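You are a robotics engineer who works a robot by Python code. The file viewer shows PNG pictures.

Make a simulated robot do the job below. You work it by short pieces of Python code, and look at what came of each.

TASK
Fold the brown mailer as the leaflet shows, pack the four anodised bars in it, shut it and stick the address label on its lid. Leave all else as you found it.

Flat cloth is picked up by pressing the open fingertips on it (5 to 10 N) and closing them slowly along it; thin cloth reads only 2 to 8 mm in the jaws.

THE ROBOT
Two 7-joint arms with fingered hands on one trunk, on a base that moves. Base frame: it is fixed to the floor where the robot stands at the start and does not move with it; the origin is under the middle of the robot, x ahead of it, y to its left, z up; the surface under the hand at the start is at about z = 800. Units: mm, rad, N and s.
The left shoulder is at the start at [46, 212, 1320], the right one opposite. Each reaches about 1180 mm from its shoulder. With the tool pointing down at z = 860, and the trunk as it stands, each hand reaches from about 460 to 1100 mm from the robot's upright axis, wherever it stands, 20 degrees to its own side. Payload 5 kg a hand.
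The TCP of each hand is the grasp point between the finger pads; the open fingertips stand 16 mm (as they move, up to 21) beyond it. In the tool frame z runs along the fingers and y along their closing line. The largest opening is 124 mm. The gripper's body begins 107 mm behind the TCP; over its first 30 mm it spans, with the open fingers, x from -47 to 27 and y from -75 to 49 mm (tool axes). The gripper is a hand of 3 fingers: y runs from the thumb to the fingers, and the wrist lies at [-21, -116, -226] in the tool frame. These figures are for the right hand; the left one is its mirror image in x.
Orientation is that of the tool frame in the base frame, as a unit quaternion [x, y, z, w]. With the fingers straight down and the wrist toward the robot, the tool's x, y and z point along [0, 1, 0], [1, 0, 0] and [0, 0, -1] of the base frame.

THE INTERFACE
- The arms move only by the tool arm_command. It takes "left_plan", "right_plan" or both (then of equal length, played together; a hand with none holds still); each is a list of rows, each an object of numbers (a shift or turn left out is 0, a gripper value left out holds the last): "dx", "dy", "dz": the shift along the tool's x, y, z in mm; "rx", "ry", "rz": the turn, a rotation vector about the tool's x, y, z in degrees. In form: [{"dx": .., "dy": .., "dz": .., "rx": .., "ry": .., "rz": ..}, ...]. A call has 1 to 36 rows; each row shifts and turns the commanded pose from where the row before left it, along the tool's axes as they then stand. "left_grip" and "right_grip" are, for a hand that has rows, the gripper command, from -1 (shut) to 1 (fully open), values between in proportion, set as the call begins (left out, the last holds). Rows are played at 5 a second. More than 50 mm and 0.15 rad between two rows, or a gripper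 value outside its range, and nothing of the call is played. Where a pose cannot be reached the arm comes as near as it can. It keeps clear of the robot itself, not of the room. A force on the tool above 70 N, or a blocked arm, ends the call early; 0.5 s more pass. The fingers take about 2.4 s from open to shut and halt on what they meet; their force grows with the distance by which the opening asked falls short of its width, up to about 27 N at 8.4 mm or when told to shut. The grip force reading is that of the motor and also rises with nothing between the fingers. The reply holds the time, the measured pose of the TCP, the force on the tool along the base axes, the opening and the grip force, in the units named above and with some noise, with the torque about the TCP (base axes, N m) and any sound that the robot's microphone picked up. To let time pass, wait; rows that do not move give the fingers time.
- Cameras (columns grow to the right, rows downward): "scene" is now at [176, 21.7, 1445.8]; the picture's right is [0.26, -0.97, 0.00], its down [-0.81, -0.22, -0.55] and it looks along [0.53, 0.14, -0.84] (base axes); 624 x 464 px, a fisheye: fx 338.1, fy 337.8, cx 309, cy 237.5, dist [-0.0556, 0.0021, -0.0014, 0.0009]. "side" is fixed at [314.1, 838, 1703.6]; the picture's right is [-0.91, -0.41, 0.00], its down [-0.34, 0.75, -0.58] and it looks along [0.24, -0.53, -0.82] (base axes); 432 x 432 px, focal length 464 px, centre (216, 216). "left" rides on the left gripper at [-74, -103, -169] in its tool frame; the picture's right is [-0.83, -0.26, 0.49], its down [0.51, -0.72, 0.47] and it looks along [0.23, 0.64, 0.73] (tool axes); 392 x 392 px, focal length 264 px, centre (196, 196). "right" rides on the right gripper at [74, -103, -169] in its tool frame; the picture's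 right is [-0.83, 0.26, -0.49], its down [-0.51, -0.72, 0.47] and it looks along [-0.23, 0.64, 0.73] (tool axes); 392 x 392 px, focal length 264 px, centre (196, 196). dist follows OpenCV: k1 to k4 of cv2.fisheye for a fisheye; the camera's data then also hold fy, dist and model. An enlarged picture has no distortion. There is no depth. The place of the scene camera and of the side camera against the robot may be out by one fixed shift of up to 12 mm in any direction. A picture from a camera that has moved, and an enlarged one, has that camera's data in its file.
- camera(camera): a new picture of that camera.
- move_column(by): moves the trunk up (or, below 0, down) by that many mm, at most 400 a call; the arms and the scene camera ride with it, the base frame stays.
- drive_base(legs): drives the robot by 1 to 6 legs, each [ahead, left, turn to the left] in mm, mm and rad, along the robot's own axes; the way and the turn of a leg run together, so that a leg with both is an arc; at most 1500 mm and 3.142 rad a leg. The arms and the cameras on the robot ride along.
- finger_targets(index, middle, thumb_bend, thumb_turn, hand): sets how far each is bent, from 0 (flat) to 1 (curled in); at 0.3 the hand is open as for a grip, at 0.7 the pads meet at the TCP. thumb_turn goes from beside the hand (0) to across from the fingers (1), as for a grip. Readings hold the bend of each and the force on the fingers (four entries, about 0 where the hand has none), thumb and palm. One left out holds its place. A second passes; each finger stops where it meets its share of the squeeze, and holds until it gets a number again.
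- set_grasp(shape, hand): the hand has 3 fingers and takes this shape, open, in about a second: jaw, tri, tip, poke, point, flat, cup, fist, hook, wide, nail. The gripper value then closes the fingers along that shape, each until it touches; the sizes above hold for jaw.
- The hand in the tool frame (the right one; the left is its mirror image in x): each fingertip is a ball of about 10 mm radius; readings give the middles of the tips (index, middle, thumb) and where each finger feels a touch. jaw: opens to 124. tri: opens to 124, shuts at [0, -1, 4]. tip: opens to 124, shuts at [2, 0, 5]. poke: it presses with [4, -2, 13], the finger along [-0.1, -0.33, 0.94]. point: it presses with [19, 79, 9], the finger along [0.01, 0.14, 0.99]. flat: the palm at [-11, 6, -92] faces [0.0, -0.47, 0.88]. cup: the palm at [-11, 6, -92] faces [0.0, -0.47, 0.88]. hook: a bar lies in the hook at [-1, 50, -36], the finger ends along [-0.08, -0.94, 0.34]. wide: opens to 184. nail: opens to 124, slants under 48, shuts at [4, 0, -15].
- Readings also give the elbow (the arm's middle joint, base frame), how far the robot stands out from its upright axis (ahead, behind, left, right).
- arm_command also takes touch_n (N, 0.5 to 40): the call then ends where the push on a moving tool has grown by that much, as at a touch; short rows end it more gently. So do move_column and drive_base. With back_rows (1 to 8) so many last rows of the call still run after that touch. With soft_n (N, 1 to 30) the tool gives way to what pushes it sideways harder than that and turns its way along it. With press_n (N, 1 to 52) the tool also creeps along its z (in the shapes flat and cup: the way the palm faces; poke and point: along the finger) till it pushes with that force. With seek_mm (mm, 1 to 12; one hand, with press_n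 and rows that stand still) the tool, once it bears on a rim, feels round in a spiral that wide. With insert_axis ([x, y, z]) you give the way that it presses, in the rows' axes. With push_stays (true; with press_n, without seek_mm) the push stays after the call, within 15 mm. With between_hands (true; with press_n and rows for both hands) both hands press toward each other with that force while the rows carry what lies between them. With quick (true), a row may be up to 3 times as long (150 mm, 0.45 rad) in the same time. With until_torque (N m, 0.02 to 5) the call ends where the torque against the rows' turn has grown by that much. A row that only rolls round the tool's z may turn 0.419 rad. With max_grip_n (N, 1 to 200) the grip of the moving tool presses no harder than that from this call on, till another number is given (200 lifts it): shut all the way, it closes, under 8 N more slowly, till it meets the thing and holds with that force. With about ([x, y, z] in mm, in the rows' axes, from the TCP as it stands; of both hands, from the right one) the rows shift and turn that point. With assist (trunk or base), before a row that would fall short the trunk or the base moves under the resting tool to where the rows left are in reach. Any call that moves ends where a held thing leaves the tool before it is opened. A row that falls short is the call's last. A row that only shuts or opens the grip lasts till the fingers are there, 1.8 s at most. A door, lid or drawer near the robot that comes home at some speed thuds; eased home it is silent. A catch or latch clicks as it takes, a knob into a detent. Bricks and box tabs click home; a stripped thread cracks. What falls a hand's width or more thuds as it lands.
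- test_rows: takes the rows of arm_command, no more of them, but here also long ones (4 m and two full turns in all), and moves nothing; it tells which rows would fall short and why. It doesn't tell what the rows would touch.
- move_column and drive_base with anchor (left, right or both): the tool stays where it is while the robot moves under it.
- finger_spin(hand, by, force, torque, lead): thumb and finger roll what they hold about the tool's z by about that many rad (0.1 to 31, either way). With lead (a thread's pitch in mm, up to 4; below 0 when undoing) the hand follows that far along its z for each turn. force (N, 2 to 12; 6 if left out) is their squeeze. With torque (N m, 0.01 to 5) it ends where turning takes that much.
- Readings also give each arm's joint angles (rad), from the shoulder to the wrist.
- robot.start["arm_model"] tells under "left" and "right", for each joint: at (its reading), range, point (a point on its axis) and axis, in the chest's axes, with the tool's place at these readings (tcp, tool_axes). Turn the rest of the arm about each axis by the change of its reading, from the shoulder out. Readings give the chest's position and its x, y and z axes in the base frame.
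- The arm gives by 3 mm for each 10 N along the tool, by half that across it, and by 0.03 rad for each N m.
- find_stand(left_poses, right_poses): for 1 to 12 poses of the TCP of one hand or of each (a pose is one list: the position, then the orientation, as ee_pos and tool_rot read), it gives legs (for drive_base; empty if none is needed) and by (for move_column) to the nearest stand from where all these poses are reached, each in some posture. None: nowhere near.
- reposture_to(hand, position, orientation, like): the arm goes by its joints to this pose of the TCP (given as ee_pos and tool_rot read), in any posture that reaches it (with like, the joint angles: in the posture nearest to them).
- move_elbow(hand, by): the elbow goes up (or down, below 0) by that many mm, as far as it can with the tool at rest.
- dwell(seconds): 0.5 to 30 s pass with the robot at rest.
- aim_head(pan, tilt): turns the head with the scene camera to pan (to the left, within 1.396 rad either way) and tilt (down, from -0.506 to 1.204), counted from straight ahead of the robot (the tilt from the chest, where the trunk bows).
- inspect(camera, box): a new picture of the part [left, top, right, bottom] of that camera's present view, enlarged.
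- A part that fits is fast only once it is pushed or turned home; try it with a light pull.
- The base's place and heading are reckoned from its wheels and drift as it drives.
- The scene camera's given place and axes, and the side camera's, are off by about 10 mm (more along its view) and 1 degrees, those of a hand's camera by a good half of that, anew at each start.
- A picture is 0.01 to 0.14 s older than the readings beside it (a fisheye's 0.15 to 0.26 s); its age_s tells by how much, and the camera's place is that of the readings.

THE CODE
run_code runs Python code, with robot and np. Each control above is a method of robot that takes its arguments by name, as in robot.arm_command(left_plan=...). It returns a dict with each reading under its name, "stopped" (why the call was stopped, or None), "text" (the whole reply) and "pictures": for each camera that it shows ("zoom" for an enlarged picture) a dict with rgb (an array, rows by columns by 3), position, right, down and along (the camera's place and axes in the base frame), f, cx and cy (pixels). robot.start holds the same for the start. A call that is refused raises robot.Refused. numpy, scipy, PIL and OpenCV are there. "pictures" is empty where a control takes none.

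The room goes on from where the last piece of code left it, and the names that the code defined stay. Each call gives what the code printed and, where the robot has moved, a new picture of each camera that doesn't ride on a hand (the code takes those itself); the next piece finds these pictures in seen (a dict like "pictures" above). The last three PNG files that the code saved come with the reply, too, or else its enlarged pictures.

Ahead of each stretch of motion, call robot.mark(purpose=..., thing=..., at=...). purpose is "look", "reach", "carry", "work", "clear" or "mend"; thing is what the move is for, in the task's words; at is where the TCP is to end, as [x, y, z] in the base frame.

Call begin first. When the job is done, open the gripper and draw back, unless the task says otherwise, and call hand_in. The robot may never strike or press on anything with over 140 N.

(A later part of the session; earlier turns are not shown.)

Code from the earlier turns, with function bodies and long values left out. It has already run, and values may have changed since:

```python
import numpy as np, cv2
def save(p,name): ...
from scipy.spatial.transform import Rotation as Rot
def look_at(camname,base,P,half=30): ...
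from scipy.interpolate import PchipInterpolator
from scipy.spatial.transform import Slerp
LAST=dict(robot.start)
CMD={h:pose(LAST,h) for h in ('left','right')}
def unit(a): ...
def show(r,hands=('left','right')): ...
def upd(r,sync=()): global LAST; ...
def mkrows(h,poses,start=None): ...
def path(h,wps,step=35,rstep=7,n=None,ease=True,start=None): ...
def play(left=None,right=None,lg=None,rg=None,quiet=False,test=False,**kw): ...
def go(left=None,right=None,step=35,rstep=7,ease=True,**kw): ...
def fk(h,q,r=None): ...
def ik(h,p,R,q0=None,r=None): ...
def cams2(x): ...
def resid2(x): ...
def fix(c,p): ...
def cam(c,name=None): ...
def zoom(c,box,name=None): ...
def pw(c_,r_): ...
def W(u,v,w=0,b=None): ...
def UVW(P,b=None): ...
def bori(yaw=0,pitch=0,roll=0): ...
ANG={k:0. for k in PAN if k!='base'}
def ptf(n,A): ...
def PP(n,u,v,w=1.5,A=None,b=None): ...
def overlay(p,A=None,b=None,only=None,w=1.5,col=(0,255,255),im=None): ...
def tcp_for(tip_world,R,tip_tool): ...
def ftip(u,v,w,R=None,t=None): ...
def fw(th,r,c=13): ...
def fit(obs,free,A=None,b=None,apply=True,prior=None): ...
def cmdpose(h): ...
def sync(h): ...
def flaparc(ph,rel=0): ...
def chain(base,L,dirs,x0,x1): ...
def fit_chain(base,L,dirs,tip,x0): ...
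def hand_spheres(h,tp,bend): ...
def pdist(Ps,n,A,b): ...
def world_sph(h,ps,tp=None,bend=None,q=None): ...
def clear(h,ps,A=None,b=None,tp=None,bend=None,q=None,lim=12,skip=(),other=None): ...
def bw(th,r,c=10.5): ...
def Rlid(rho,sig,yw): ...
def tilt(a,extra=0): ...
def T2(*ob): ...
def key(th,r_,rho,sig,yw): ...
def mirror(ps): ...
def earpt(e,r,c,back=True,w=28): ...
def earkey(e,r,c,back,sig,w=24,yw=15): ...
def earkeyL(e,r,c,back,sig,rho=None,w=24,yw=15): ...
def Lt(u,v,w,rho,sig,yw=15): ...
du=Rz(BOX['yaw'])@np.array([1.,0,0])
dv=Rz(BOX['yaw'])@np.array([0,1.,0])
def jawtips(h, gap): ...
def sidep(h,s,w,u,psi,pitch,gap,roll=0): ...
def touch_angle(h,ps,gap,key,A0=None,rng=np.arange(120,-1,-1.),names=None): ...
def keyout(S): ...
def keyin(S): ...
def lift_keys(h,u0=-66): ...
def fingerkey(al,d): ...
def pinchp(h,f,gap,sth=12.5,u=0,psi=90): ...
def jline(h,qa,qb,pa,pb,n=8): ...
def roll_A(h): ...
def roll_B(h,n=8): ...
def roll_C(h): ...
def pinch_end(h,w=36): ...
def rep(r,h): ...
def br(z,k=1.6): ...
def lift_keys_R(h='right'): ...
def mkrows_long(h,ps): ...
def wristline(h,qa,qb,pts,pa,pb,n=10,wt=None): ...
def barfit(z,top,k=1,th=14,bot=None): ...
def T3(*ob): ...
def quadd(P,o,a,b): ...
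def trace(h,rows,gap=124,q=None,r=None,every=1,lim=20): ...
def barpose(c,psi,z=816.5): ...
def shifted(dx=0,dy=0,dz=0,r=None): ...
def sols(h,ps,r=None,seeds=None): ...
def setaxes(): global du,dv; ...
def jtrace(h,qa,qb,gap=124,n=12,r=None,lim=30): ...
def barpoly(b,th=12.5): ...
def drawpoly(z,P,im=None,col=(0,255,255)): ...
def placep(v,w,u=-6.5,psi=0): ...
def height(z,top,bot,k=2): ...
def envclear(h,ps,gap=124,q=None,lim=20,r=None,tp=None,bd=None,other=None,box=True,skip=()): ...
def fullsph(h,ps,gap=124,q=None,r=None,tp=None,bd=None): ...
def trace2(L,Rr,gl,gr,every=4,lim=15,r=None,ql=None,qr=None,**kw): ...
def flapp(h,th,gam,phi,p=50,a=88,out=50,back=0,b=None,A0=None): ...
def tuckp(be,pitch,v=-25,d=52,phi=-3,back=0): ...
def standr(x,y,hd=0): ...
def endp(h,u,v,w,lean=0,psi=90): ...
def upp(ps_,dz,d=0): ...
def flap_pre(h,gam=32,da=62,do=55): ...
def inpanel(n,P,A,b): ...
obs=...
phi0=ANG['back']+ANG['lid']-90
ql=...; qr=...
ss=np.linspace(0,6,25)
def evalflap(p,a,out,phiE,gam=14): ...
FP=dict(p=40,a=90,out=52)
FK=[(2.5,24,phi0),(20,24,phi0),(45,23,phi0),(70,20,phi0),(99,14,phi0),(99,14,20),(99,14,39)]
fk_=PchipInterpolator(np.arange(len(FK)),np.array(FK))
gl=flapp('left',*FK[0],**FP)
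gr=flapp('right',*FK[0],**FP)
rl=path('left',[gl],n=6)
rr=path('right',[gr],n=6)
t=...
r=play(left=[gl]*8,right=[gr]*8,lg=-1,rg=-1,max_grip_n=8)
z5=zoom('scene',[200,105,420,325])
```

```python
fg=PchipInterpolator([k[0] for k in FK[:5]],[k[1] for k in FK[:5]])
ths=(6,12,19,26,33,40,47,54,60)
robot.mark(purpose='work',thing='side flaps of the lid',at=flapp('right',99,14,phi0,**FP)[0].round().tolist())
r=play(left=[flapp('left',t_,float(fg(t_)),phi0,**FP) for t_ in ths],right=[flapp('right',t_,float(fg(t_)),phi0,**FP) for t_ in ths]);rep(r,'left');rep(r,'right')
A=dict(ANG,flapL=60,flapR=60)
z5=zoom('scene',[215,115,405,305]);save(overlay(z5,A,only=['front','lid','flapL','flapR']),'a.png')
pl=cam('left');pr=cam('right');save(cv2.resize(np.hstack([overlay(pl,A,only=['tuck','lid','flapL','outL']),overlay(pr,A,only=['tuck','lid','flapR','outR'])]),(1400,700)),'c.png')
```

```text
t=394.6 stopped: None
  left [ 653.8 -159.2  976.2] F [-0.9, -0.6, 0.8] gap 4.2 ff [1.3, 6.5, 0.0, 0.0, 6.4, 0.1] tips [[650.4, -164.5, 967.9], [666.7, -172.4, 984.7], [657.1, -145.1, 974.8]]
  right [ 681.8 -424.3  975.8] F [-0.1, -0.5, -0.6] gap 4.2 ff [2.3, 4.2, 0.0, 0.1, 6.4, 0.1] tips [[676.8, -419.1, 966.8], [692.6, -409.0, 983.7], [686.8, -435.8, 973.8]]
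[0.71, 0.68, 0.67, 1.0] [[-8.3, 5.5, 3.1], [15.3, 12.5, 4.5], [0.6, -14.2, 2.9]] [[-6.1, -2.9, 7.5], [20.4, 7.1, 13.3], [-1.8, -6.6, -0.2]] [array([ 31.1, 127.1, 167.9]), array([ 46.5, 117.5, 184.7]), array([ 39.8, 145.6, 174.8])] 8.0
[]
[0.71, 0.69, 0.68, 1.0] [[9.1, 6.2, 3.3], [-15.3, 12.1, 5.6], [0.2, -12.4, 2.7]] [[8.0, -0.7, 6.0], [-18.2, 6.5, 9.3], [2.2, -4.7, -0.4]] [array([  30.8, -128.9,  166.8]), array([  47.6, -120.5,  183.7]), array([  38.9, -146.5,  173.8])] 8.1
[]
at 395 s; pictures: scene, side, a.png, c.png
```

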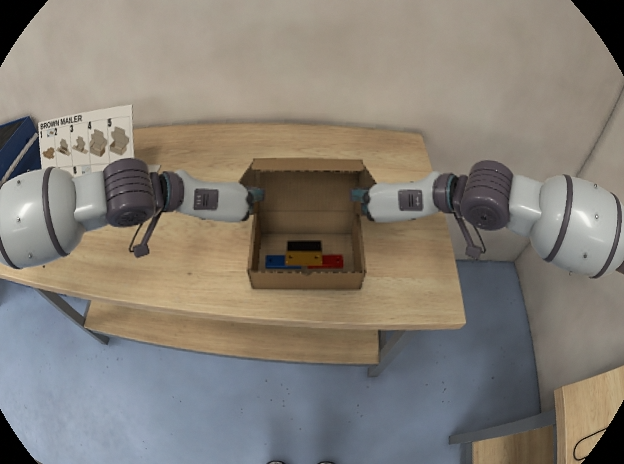

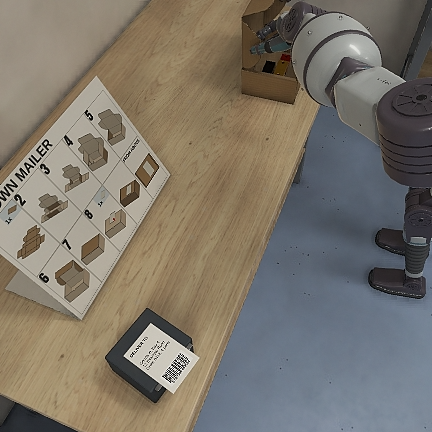

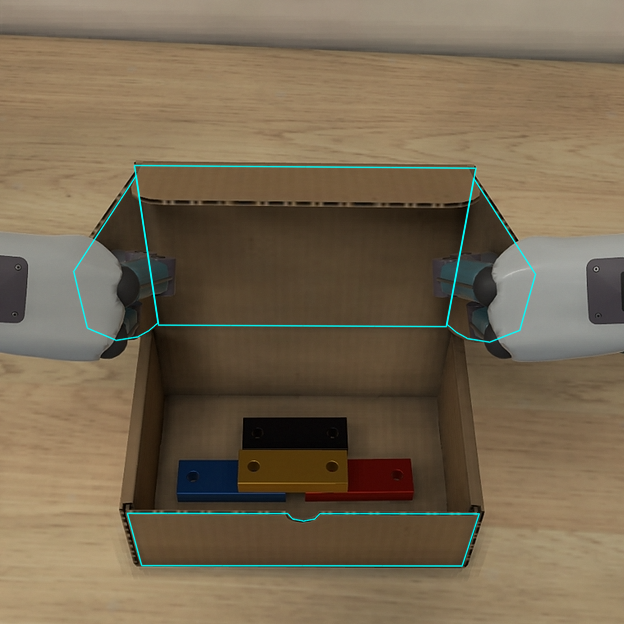

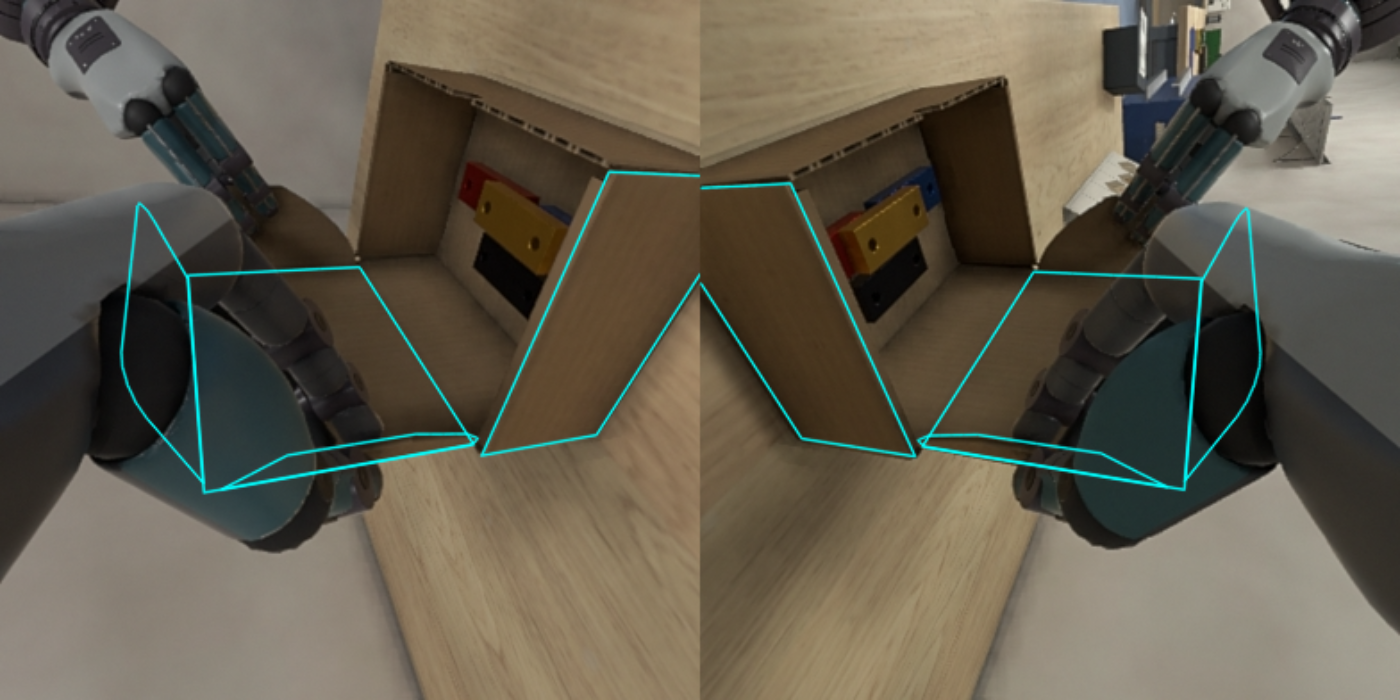

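```python
ths=(65,72,79,86,92,97,99)
r=play(left=[flapp('left',t_,float(fg(t_)),phi0,**FP) for t_ in ths],right=[flapp('right',t_,float(fg(t_)),phi0,**FP) for t_ in ths]);rep(r,'left');rep(r,'right')
A=dict(ANG,flapL=99,flapR=99)
z5=zoom('scene',[215,115,405,305]);save(overlay(z5,A,only=['front','lid','flapL','flapR']),'a.png')
pl=cam('left');pr=cam('right')
zl_=look_at('left',pl,W(60,108,90),80);zr_=look_at('right',pr,W(60,-108,90),80)
save(cv2.resize(np.hstack([br(zl_,1.5),br(zr_,1.5)]),(1400,700),interpolation=cv2.INTER_CUBIC),'c.png')
```

```text
t=396.5 stopped: None
  left [ 650.6 -193.7  975.5] F [-0.5, 1.2, -0.3] gap 4.2 ff [1.9, 3.4, 0.0, 0.0, 5.7, 0.1] tips [[650.5, -199.9, 967.1], [666.7, -195.5, 983.5], [646.5, -180.3, 973.8]]
  right [ 671.7 -388.   974.1] F [0.4, -0.5, 0.2] gap 3.6 ff [2.8, 2.2, 0.1, 0.0, 6.0, 0.0] tips [[670.1, -381.1, 965.0], [687.2, -382.1, 982.7], [669.9, -400.4, 972.3]]
[0.71, 0.7, 0.68, 1.0] [[-8.3, 5.5, 3.1], [14.8, 9.3, 4.6], [0.5, -13.7, 3.4]] [[-7.4, -2.9, 4.8], [16.6, 3.0, 7.5], [-1.6, -5.4, 1.3]] [array([ 27.5,  91.8, 167.1]), array([ 44.1,  94.5, 183.5]), array([ 25.6, 111.8, 173.8])] 8.3
[]
[0.71, 0.7, 0.69, 1.0] [[9.1, 6.2, 3.3], [-15.2, 10.1, 4.0], [0.2, -12.4, 2.7]] [[7.0, -1.6, 4.8], [-16.9, 3.5, 6.2], [2.0, -5.1, 1.8]] [array([ 28.1, -90.4, 165. ]), array([ 45. , -93.2, 182.7]), array([  25.8, -109.6,  172.3])] 7.6
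[]
at 397 s; pictures: scene, side, a.png, c.png
```

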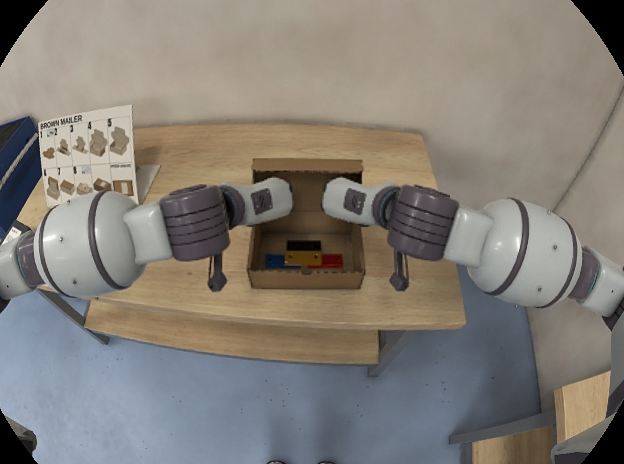

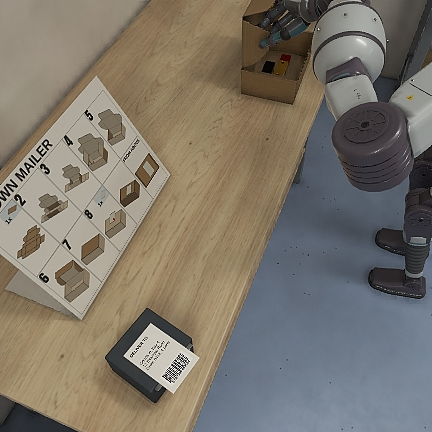

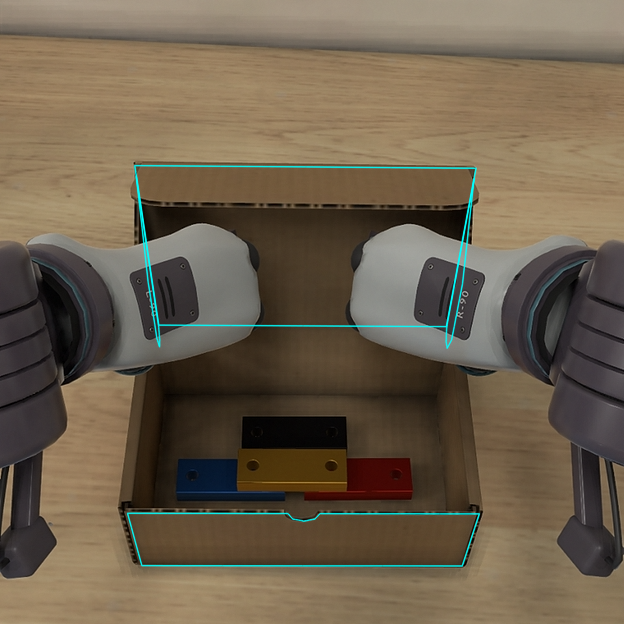

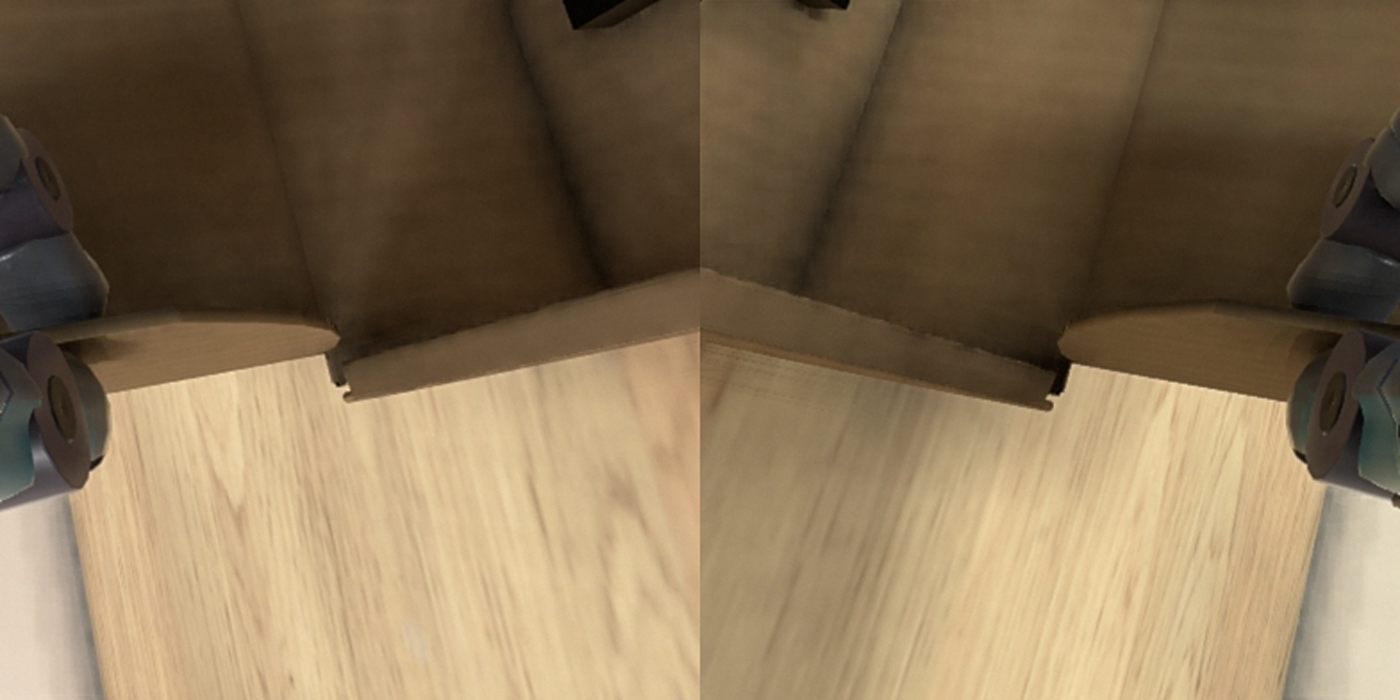

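```python
phs=(1,5,10,15,20,25,30,35,38,40)
robot.mark(purpose='work',thing='lid of the mailer',at=flapp('right',99,14,40,**FP)[0].round().tolist())
r=play(left=[flapp('left',99,14,p_,**FP) for p_ in phs],right=[flapp('right',99,14,p_,**FP) for p_ in phs]);rep(r,'left');rep(r,'right');print(r['left_joint angles'],r['right_joint angles'])
A=dict(ANG,flapL=99,flapR=99,lid=130-ANG['back'])
z5=zoom('scene',[215,135,405,325]);save(overlay(z5,A,only=['front','lid','tuck']),'a.png')
pl=cam('left');pr=cam('right')
zl_=look_at('left',pl,W(20,108,90),100);zr_=look_at('right',pr,W(20,-108,90),100)
save(cv2.resize(np.hstack([br(zl_,1.5),br(zr_,1.5)]),(1400,700),interpolation=cv2.INTER_CUBIC),'c.png')
z6=zoom('side',[220,0,330,110]);save(cv2.resize(overlay(z6,A,only=['tuck','lid','flapL','outL']),(784,784)),'b.png')
```

```text
t=399.6 stopped: None
  left [ 603.1 -199.1  917.9] F [-0.8, -0.2, 2.5] gap 3.9 ff [2.3, 4.2, 0.0, 0.1, 6.2, 0.1] tips [[608.6, -204.8, 911.1], [610.6, -202.0, 935.8], [600.9, -185.5, 914.8]]
  right [ 623.6 -393.1  918.1] F [-0.4, 0.4, 1.2] gap 3.6 ff [2.7, 3.4, 0.0, 0.0, 6.4, 0.1] tips [[628.2, -385.6, 910.7], [629.3, -388.2, 935.2], [623.8, -405.3, 914.7]]
[0.71, 0.7, 0.68, 1.0] [[-8.3, 5.5, 3.1], [16.1, 10.0, 5.0], [0.5, -13.7, 3.4]] [[-7.4, -1.8, 4.7], [16.5, 3.7, 5.4], [-2.0, -5.7, 1.1]] [array([-14.6,  91.4, 111.1]), array([-12.4,  93.9, 135.8]), array([-20.3, 111.4, 114.8])] 8.1
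[]
[0.71, 0.7, 0.69, 1.0] [[9.1, 6.2, 3.3], [-15.2, 10.1, 4.0], [0.2, -12.4, 2.7]] [[7.6, -1.8, 6.1], [-16.5, 2.7, 5.7], [2.2, -4.9, 1.0]] [array([-14. , -90.5, 110.7]), array([-13.2, -93.2, 135.2]), array([ -20.5, -109.6,  114.7])] 7.9
[]
[0.881, 0.852, -1.484, 2.159, -1.18, -1.093, 0.499] [0.745, 0.887, -1.316, 2.166, -1.222, -0.965, 0.511]
at 400 s; pictures: scene, side, a.png, c.png, b.png
```

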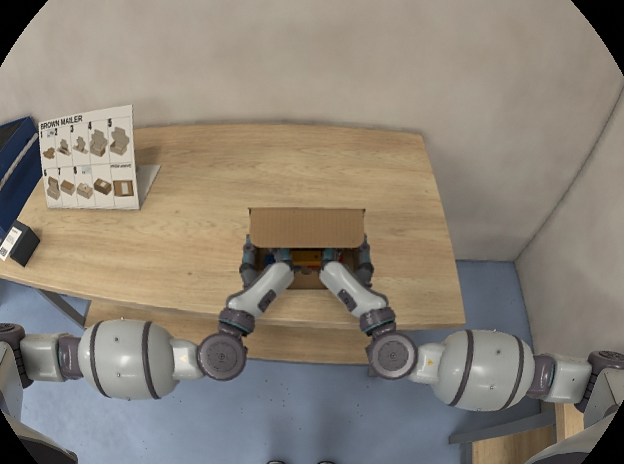

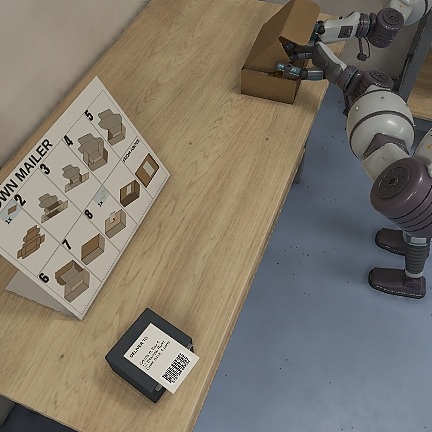

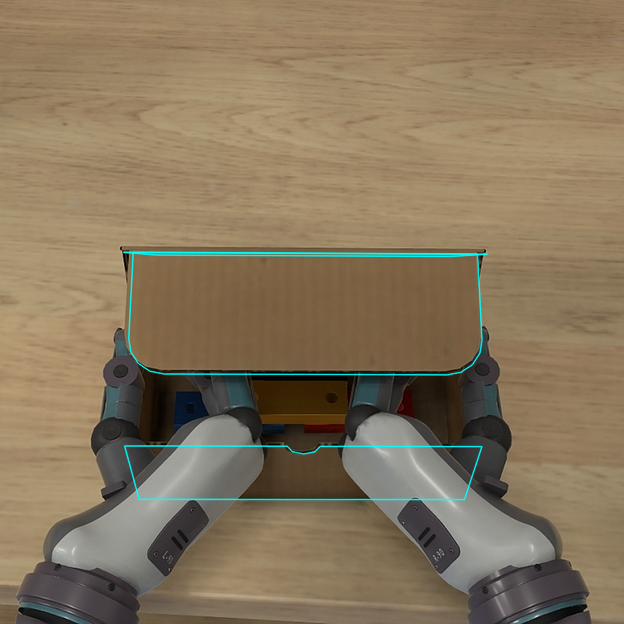

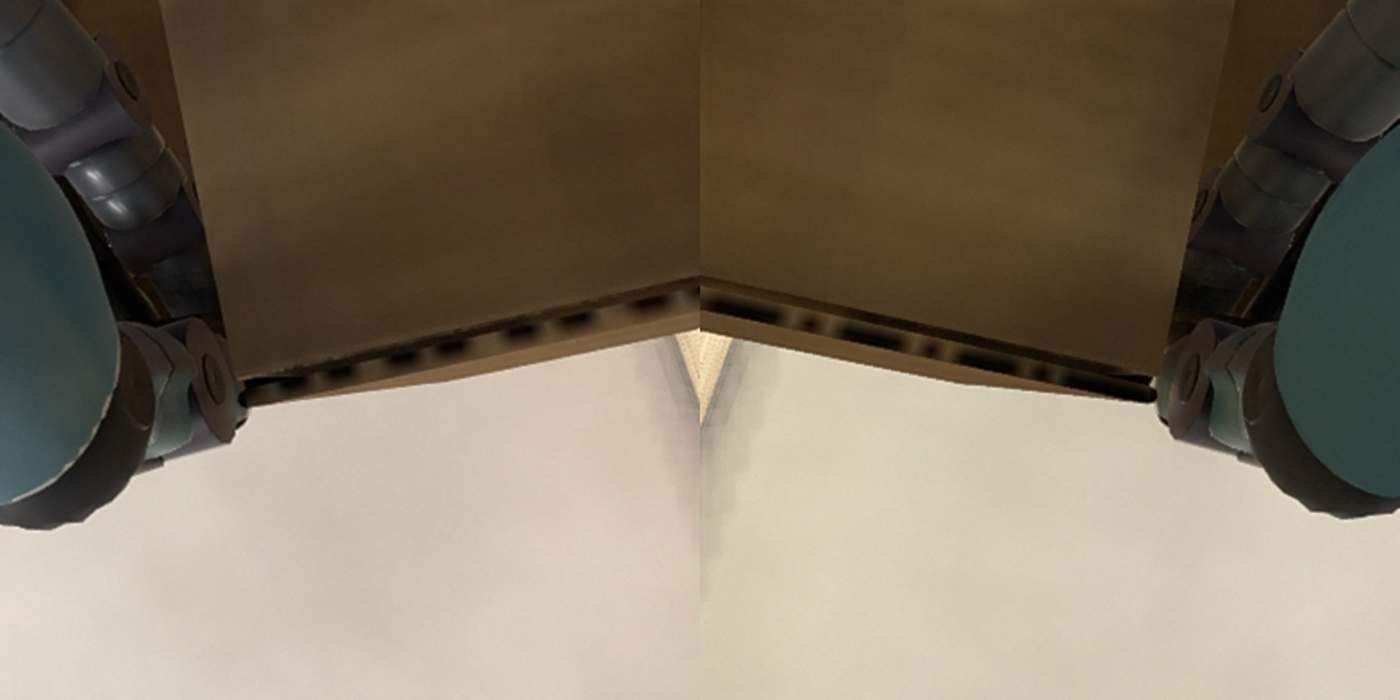

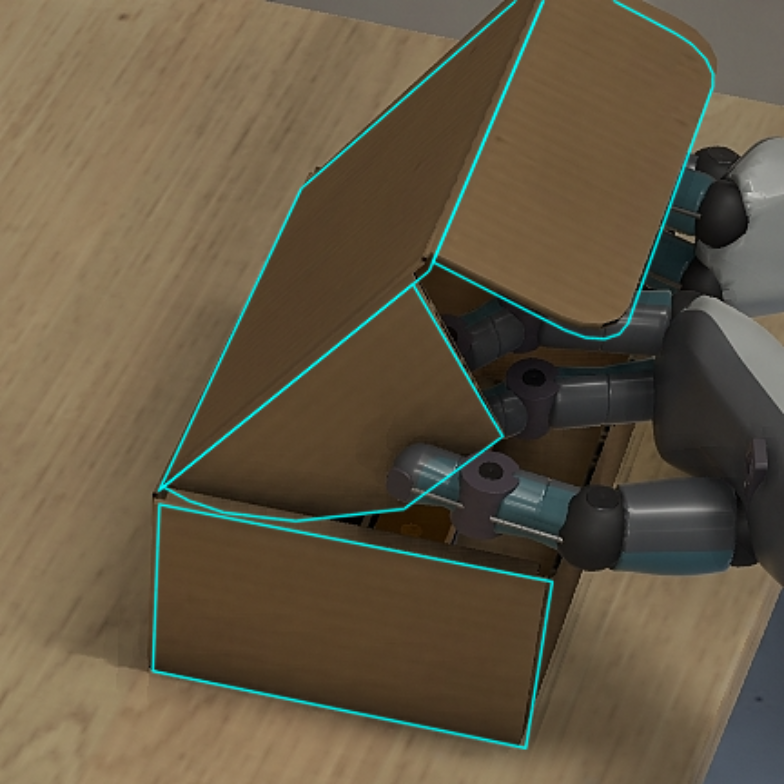

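```python
obs=[(z5,'lid',(306.3,107.4,1.5),(121,247)),(z5,'lid',(306.3,-107.4,1.5),(486,250)),(z5,'tuck',(380.3,0,1.5),(305,372)),(z6,'lid',(306.3,107.4,1.5),(428*432/784,258*432/784))]
ANG.update(flapL=92,flapR=99,lid=130-ANG['back'])
fit(obs,['lid','tuck']);phi1=ANG['back']+ANG['lid']-90;print(phi1)
def lidpt(a,n,phi,v=0):
    A=dict(ANG);A['lid']=90+phi-A['back'];return PP('lid',157+a,v,1.5+n,A)
GC=60;DC=GC+20.5
def cornerp(be,phi,d=50,off=0,v=8,lift=0,gap=GC,h='left'):
    D=gap+20.5;b=np.radians(be);rt=12.0+off
    ta,tn=149.3+d*np.cos(b)+rt*np.sin(b),d*np.sin(b)-rt*np.cos(b)
    fn=-13.0-lift;fa=ta-np.sqrt(D**2-(tn-fn)**2)
    T=lidpt(ta,tn,phi,v);F=lidpt(fa,fn,phi,v);y=unit(F-T);R=bori(0,np.degrees(np.arcsin(y[2])))
    return ((T+F)/2-4*R[:,2],R),round(fa)
for k in ((70,phi1,50,6),(70,42),(90,44),(108,47),(104,65)):
    ps_,fa=cornerp(*k);print(k,fa,UVW(ps_[0]).round(),np.degrees(np.arcsin(ps_[1][2,1])).round())
c0=cornerp(70,phi1+1,50,7)[0]
p0,R0_=CMD['left']
wL=[(p0-62*du+6*dv+[0,0,3],R0_),(p0-70*du+105*dv+[0,0,8],R0_)]
Rm_=Slerp([0,1],Rot.from_matrix([R0_,c0[1]]))
wL+=[(W(-62,225,175),Rm_(.45).as_matrix()),(W(-50,165,232),Rm_(.85).as_matrix()),upp(c0,42),c0]
rowsA=[CMD['left']]*3+path('left',wL[:2],step=30)
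rowsB=path('left',wL[2:],step=36,rstep=8,start=rowsA[-1]);print(len(rowsA),len(rowsB))
ql,_=trace2(rowsA[3:],[CMD['right']],30,3,lim=10,every=10,skip=('flapR',));trace2(rowsB,[CMD['right']],GC,3,lim=10,every=4,ql=ql,skip=('flapR',))
print(robot.test_rows(left_plan=mkrows_long('left',rowsA[3:]+rowsB+[cornerp(*k)[0] for k in ((90,44),(108,47),(104,65))]))['text'])
```

```text
{'lid': 41.3, 'tuck': 75.7} res mm [1.4 0.7 0.4 2.6]
38.90513222064354
(70, 38.90513222064354, 50, 6) 123 [-26.   8. 196.] -9.0
(70, 42) 120 [-30.   8. 186.] -4.0
(90, 44) 111 [-28.   8. 170.] 6.0
(108, 47) 97 [-22.   8. 154.] 10.0
(104, 65) 101 [-42.   8. 120.] 28.0
10 19
0 L [ 585. -199.  918.] [ 0.9  0.9 -1.5  2.2 -1.2 -1.1  0.5] 0 ['tuck-middle0 7', 'flapL-thumbtip 7'] | R [ 623. -394.  917.] [ 0.7  0.9 -1.3  2.2 -1.2 -1.   0.5] 0 ['tuck-middle0 9']
1 L [ 557. -199.  919.] [ 0.8  0.9 -1.5  2.2 -1.2 -1.1  0.5] 0 ['tuck-middle1 4'] | R [ 623. -394.  917.] [ 0.7  0.9 -1.3  2.2 -1.2 -1.   0.5] 0 ['tuck-middle0 9']
2 L [ 539. -199.  920.] [ 0.8  0.9 -1.5  2.3 -1.3 -1.2  0.5] 0 ['tuck-middle2 7'] | R [ 623. -394.  917.] [ 0.7  0.9 -1.3  2.2 -1.2 -1.   0.5] 0 ['tuck-middle0 9']
3 L [ 530. -186.  922.] [ 0.8  0.9 -1.5  2.3 -1.3 -1.2  0.5] 0 ['tuck-middle2 7'] | R [ 623. -394.  917.] [ 0.7  0.9 -1.3  2.2 -1.2 -1.   0.5] 0 ['tuck-middle0 9']
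4 L [ 525. -156.  923.] [ 0.8  1.  -1.5  2.3 -1.3 -1.2  0.5] 0 [] | R [ 623. -394.  917.] [ 0.7  0.9 -1.3  2.2 -1.2 -1.   0.5] 0 ['tuck-middle0 9']
5 L [ 522. -122.  925.] [ 0.8  1.1 -1.5  2.3 -1.3 -1.1  0.6] 0 [] | R [ 623. -394.  917.] [ 0.7  0.9 -1.3  2.2 -1.2 -1.   0.5] 0 ['tuck-middle0 9']
6 L [ 522. -102.  925.] [ 0.8  1.1 -1.5  2.3 -1.3 -1.1  0.7] 0 [] | R [ 623. -394.  917.] [ 0.7  0.9 -1.3  2.2 -1.2 -1.   0.5] 0 ['tuck-middle0 9']
0 L [524. -97. 928.] [ 0.8  1.1 -1.5  2.3 -1.3 -1.1  0.7] 0 [] | R [ 623. -394.  917.] [ 0.7  0.9 -1.3  2.2 -1.2 -1.   0.5] 0 ['tuck-middle0 9']
1 L [527. -89. 934.] [ 0.8  1.1 -1.5  2.4 -1.2 -1.2  0.7] 0 [] | R [ 623. -394.  917.] [ 0.7  0.9 -1.3  2.2 -1.2 -1.   0.5] 0 ['tuck-middle0 9']
2 L [532. -83. 942.] [ 0.8  1.1 -1.5  2.4 -1.  -1.2  0.7] 0 [] | R [ 623. -394.  917.] [ 0.7  0.9 -1.3  2.2 -1.2 -1.   0.5] 0 ['tuck-middle0 9']
3 L [536. -80. 950.] [ 0.9  1.1 -1.4  2.4 -0.8 -1.3  0.7] 0 [] | R [ 623. -394.  917.] [ 0.7  0.9 -1.3  2.2 -1.2 -1.   0.5] 0 ['tuck-middle0 9']
4 L [540. -78. 958.] [ 0.9  1.1 -1.4  2.5 -0.7 -1.3  0.7] 0 [] | R [ 623. -394.  917.] [ 0.7  0.9 -1.3  2.2 -1.2 -1.   0.5] 0 ['tuck-middle0 9']
5 L [544. -77. 967.] [ 0.9  1.1 -1.3  2.5 -0.5 -1.4  0.7] 6 [] | R [ 623. -394.  917.] [ 0.7  0.9 -1.3  2.2 -1.2 -1.   0.5] 0 ['tuck-middle0 9']
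6 L [548. -77. 975.] [ 1.   1.1 -1.3  2.5 -0.3 -1.4  0.7] 13 [] | R [ 623. -394.  917.] [ 0.7  0.9 -1.3  2.2 -1.2 -1.   0.5] 0 ['tuck-middle0 9']
7 L [551. -80. 986.] [ 1.1  1.  -1.2  2.5 -0.1 -1.5  0.8] 16 [] | R [ 623. -394.  917.] [ 0.7  0.9 -1.3  2.2 -1.2 -1.   0.5] 0 ['tuck-middle0 9']
8 L [554. -87. 999.] [ 1.2  1.  -1.2  2.5  0.1 -1.6  0.8] 15 [] | R [ 623. -394.  917.] [ 0.7  0.9 -1.3  2.2 -1.2 -1.   0.5] 0 ['tuck-middle0 9']
9 L [ 557.  -98. 1012.] [ 1.3  1.  -1.2  2.5  0.3 -1.6  0.9] 8 [] | R [ 623. -394.  917.] [ 0.7  0.9 -1.3  2.2 -1.2 -1.   0.5] 0 ['tuck-middle0 9']
10 L [ 560. -111. 1023.] [ 1.3  1.  -1.2  2.5  0.4 -1.7  1. ] 0 [] | R [ 623. -394.  917.] [ 0.7  0.9 -1.3  2.2 -1.2 -1.   0.5] 0 ['tuck-middle0 9']
11 L [ 563. -127. 1030.] [ 1.3  0.9 -1.1  2.4  0.6 -1.7  1. ] 0 [] | R [ 623. -394.  917.] [ 0.7  0.9 -1.3  2.2 -1.2 -1.   0.5] 0 ['tuck-middle0 9']
12 L [ 569. -146. 1033.] [ 1.3  0.9 -1.1  2.4  0.6 -1.8  1.1] 0 [] | R [ 623. -394.  917.] [ 0.7  0.9 -1.3  2.2 -1.2 -1.   0.5] 0 ['tuck-middle0 9']
13 L [ 578. -184. 1034.] [ 1.3  0.8 -1.1  2.3  0.7 -1.8  1.1] 0 [] | R [ 623. -394.  917.] [ 0.7  0.9 -1.3  2.2 -1.2 -1.   0.5] 0 ['tuck-middle0 9']
14 L [ 590. -231. 1035.] [ 1.3  0.6 -1.1  2.3  0.7 -1.9  1.2] 0 [] | R [ 623. -394.  917.] [ 0.7  0.9 -1.3  2.2 -1.2 -1.   0.5] 0 ['tuck-middle0 9']
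15 L [ 599. -270. 1036.] [ 1.4  0.6 -1.1  2.2  0.7 -1.9  1.2] 0 [] | R [ 623. -394.  917.] [ 0.7  0.9 -1.3  2.2 -1.2 -1.   0.5] 0 ['tuck-middle0 9']
16 L [ 604. -289. 1037.] [ 1.3  0.5 -1.1  2.2  0.7 -1.9  1.3] 0 [] | R [ 623. -394.  917.] [ 0.7  0.9 -1.3  2.2 -1.2 -1.   0.5] 0 ['tuck-middle0 9']
17 L [ 604. -289. 1015.] [ 1.3  0.5 -1.1  2.2  0.7 -1.9  1.3] 0 [] | R [ 623. -394.  917.] [ 0.7  0.9 -1.3  2.2 -1.2 -1.   0.5] 0 ['tuck-middle0 9']
18 L [ 604. -289.  995.] [ 1.3  0.5 -1.1  2.2  0.7 -1.8  1.3] 0 ['lid-middletip -1'] | R [ 623. -394.  917.] [ 0.7  0.9 -1.3  2.2 -1.2 -1.   0.5] 0 ['tuck-middle0 9']
left hand would fall short: row 14, 15, 16, 17, 18, 19, 20 (row 14: joint 4 at its end (1 is at the shoulder); short by 9.0 mm and 0.105 rad; another posture of the arm reaches the last pose; with assist the robot looks for a place from which the rows are in reach)
left fingertips at the last pose, as now bent (base frame): [[597.0, -298.0, 919.0], [600.0, -273.0, 920.0], [579.0, -292.0, 910.0]]
at 400 s; pictures: scene, side
```

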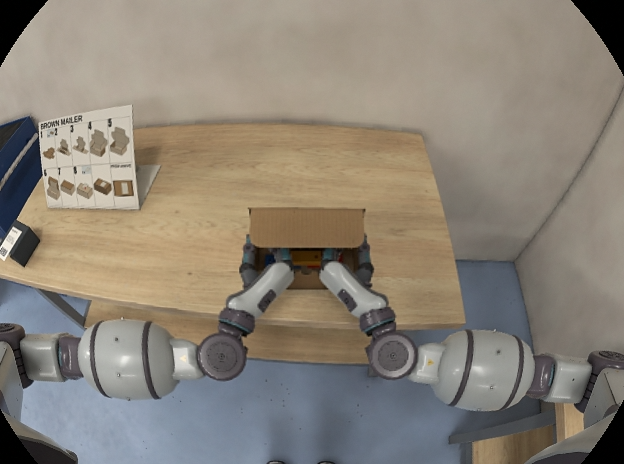

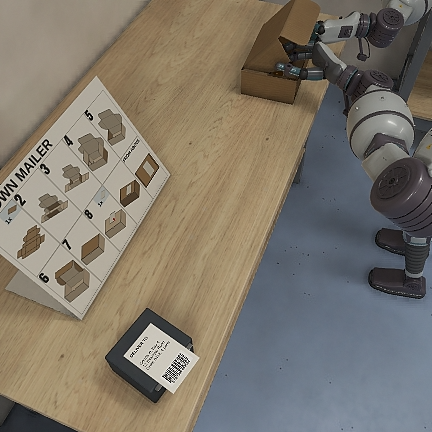

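```python
GC=52
def cp(be,phi,d=50,off=0,**k): return cornerp(be,phi,d,off,gap=GC,**k)[0]
c0=cp(75,phi1+.5,50,6)
Rm_=Slerp([0,1],Rot.from_matrix([R0_,c0[1]]))
wL=[(p0-62*du+6*dv+[0,0,0],R0_),(p0-68*du+100*dv+[0,0,2],R0_)]
wL+=[(W(-25,235,155),Rm_(.3).as_matrix()),(W(-5,205,205),Rm_(.68).as_matrix()),(W(-18,110,232),Rm_(.95).as_matrix()),upp(c0,38),c0]
rowsA=[CMD['left']]*3+path('left',wL[:2],step=30)
rowsB=path('left',wL[2:],step=36,rstep=8,start=rowsA[-1]);print(len(rowsA),len(rowsB))
ql,_=trace2(rowsA[3:],[CMD['right']],30,3,lim=4,every=10,skip=('flapR',));trace2(rowsB,[CMD['right']],GC,3,lim=8,every=4,ql=ql,skip=('flapR',))
t=robot.test_rows(left_plan=mkrows_long('left',rowsA[3:]+rowsB+[cp(*k) for k in ((90,44),(108,47),(104,65))]))['text'];print(t)
```

```text
10 18
0 L [ 586. -199.  917.] [ 0.9  0.9 -1.5  2.2 -1.2 -1.1  0.5] 0 [] | R [ 623. -394.  917.] [ 0.7  0.9 -1.3  2.2 -1.2 -1.   0.5] 0 []
6 L [ 524. -106.  919.] [ 0.8  1.1 -1.5  2.3 -1.3 -1.1  0.7] 0 [] | R [ 623. -394.  917.] [ 0.7  0.9 -1.3  2.2 -1.2 -1.   0.5] 0 []
0 L [533. -98. 923.] [ 0.8  1.1 -1.5  2.3 -1.3 -1.1  0.7] 0 [] | R [ 623. -394.  917.] [ 0.7  0.9 -1.3  2.2 -1.2 -1.   0.5] 0 []
4 L [586. -63. 958.] [ 0.9  1.1 -1.3  2.4 -0.6 -1.2  0.7] 0 [] | R [ 623. -394.  917.] [ 0.7  0.9 -1.3  2.2 -1.2 -1.   0.5] 0 []
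8 L [606. -85. 999.] [ 1.1  1.  -1.1  2.4  0.  -1.5  0.8] 0 [] | R [ 623. -394.  917.] [ 0.7  0.9 -1.3  2.2 -1.2 -1.   0.5] 0 []
12 L [ 604. -180. 1031.] [ 1.2  0.7 -1.   2.3  0.5 -1.8  1.1] 0 [] | R [ 623. -394.  917.] [ 0.7  0.9 -1.3  2.2 -1.2 -1.   0.5] 0 []
16 L [ 601. -289. 1018.] [ 1.2  0.5 -1.   2.3  0.5 -1.9  1.2] 0 [] | R [ 623. -394.  917.] [ 0.7  0.9 -1.3  2.2 -1.2 -1.   0.5] 0 []
17 L [ 601. -289.  997.] [ 1.2  0.5 -1.1  2.2  0.4 -1.9  1.2] 0 ['lid-middletip 0', 'tuck-thumbtip 6'] | R [ 623. -394.  917.] [ 0.7  0.9 -1.3  2.2 -1.2 -1.   0.5] 0 []
every row is in reach
left fingertips at the last pose, as now bent (base frame): [[589.0, -299.0, 924.0], [592.0, -274.0, 926.0], [573.0, -292.0, 912.0]]
at 400 s; pictures: scene, side
```

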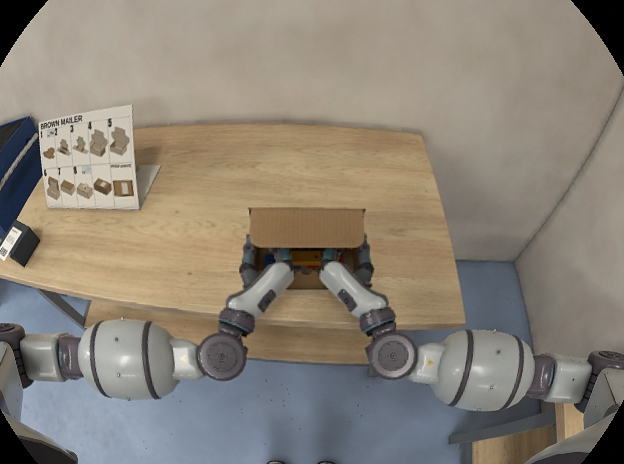

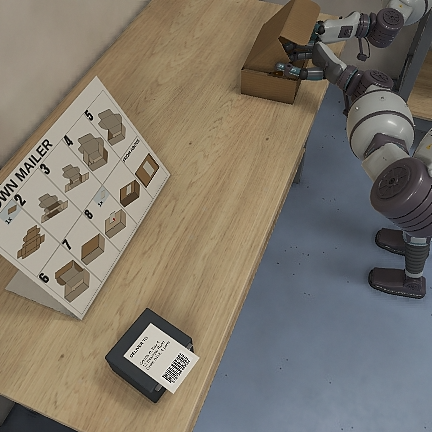

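```python
robot.mark(purpose='clear',thing='left side flap of the lid',at=rowsA[-1][0].round().tolist())
r=play(left=rowsA,lg=34/62-1);assert r['stopped'] is None
z6=zoom('side',[220,0,330,110]);save(cv2.resize(z6['rgb'],(784,784)),'a.png')
robot.mark(purpose='reach',thing='lid of the mailer',at=c0[0].round().tolist())
r=play(left=rowsB,lg=GC/62-1);rep(r,'left');print(r['right_contact_force'],r['left_joint angles'])
z6=zoom('side',[220,0,330,110]);save(cv2.resize(z6['rgb'],(784,784)),'b.png')
save(cv2.resize(overlay(cam('left'),only=['lid','tuck','front']),(784,784)),'c.png')
```

```text
t=403.1 stopped: None
  left [ 524.9 -106.7  919.7] F [-0.1, -0.2, -0.1] gap 34.2 ff [0.1, 0.0, 0.0, 0.0, 0.0, 0.1] tips [[540.1, -129.2, 918.1], [539.3, -125.3, 942.2], [517.4, -80.3, 911.9]]
t=407.6 stopped: None
  left [ 602.1 -288.3  999.3] F [0.7, -1.0, 0.4] gap 51.4 ff [0.1, 0.3, 0.0, 0.1, 0.4, 0.1] tips [[637.5, -293.6, 994.5], [634.9, -269.2, 995.3], [564.7, -292.3, 994.9]]
[0.53, 0.53, 0.54, 1.0] [[-8.9, 34.6, 5.4], [15.6, 34.6, 4.5], [0.0, -37.7, 3.8]] [None, None, [-2.4, -38.2, 15.1]] [array([  4.8,   0.1, 194.5]), array([  4.8,  24.6, 195.3]), array([-67.5,   9. , 194.9])] 0.2
[]
[-0.2, 0.6, 2.6] [1.168, 0.504, -1.037, 2.251, 0.421, -1.873, 1.208]
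at 408 s; pictures: scene, side, a.png, b.png, c.png
```

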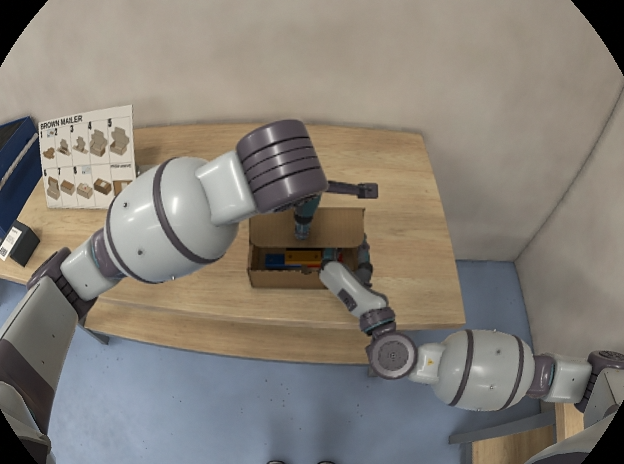

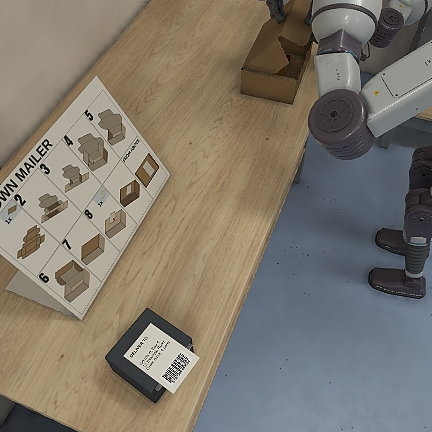

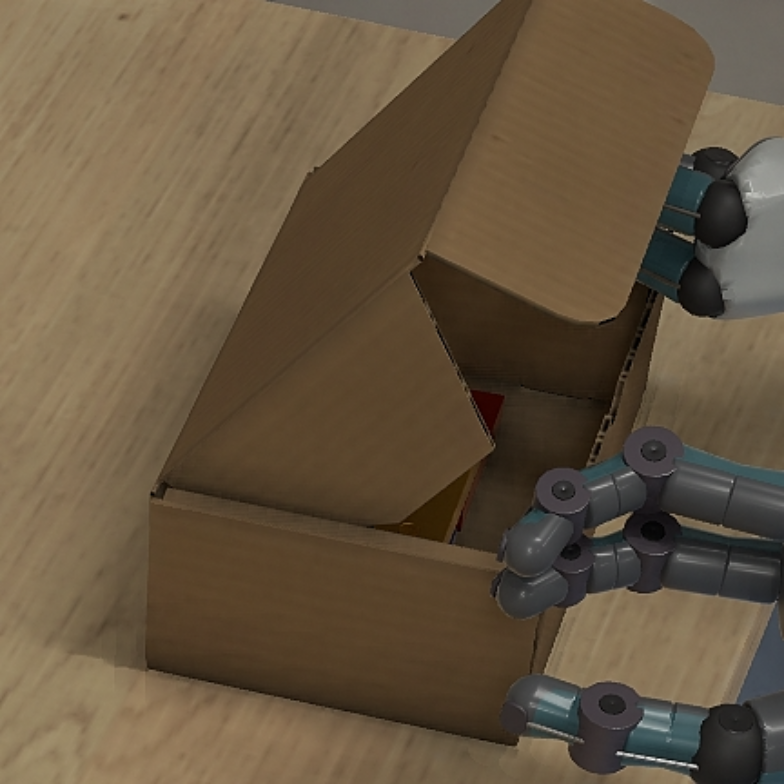

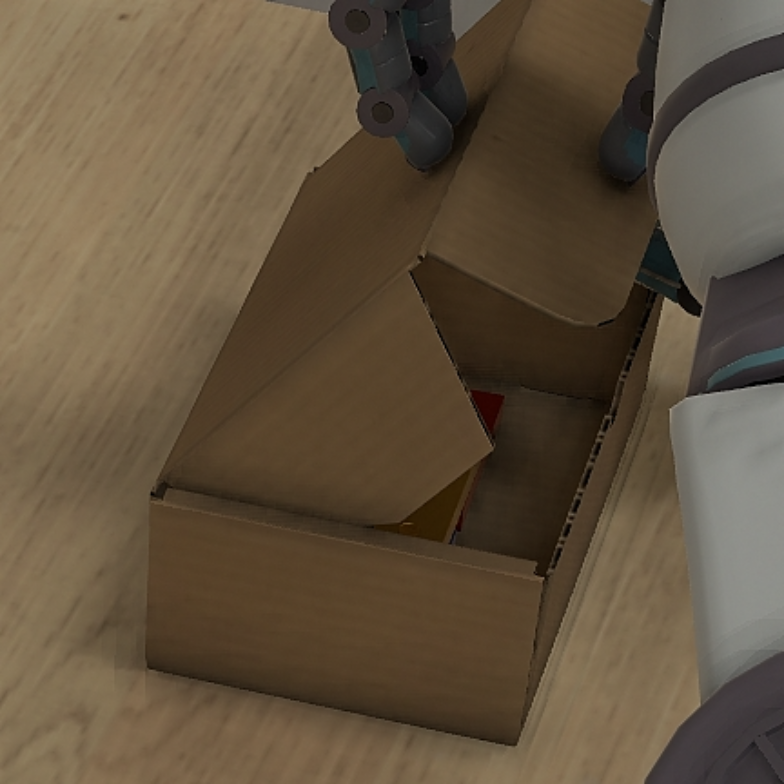

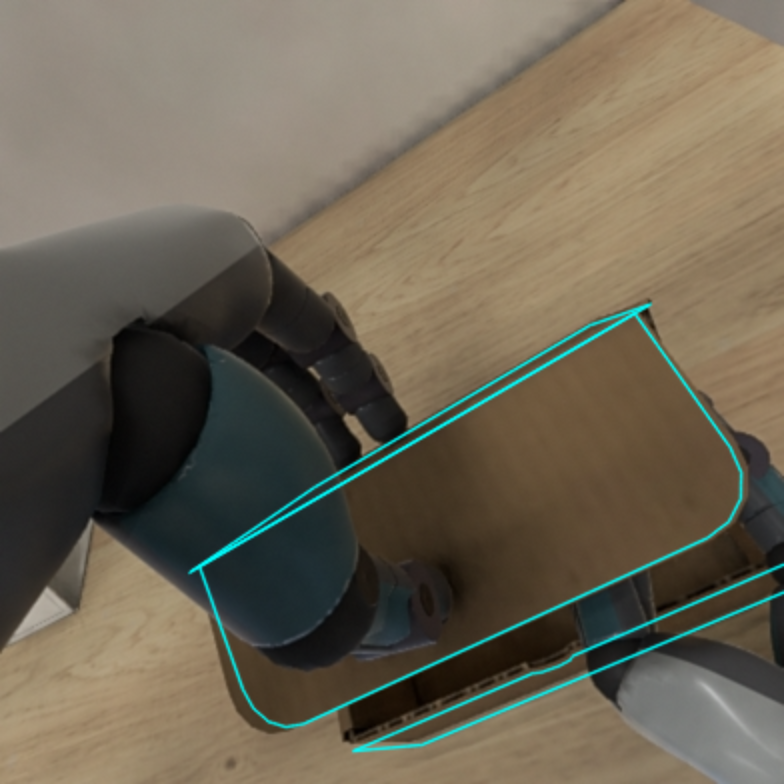

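```python
p0,R0_=CMD['right']
rowsA=[CMD['right']]*3+path('right',[(p0-62*du-5*dv+[0,0,-2],R0_),(p0-72*du-105*dv+[0,0,0],R0_)],step=30)
robot.mark(purpose='clear',thing='right side flap of the lid',at=rowsA[-1][0].round().tolist())
r=play(right=rowsA,rg=34/62-1);assert r['stopped'] is None
print(r['left_finger forces'],r['left_contact_force'],r.get('left_touch'))
z5=zoom('scene',[235,175,385,325]);save(br(z5,1.3),'a.png')
z6=zoom('side',[220,0,330,110]);save(cv2.resize(z6['rgb'],(864,864)),'b.png')
pr=cam('right');save(cv2.resize(overlay(pr,only=['lid','tuck','front','outR','flapR']),(784,784)),'c.png')
```

```text
t=411.3 stopped: None
  right [ 562.7 -505.2  919.1] F [1.1, -0.1, 0.2] gap 34.9 ff [0.1, 0.1, 0.0, 0.1, 0.1, 0.0] tips [[573.2, -478.4, 918.0], [573.0, -485.0, 939.5], [560.7, -533.1, 912.2]]
[0.4, 0.6, 0.0, 0.0, 0.1, 0.1] [1.3, 0.8, 1.6] [[-8.4, 28.7, 10.0], [16.2, 28.4, 9.9], None]
at 411 s; pictures: scene, side, a.png, b.png, c.png
```

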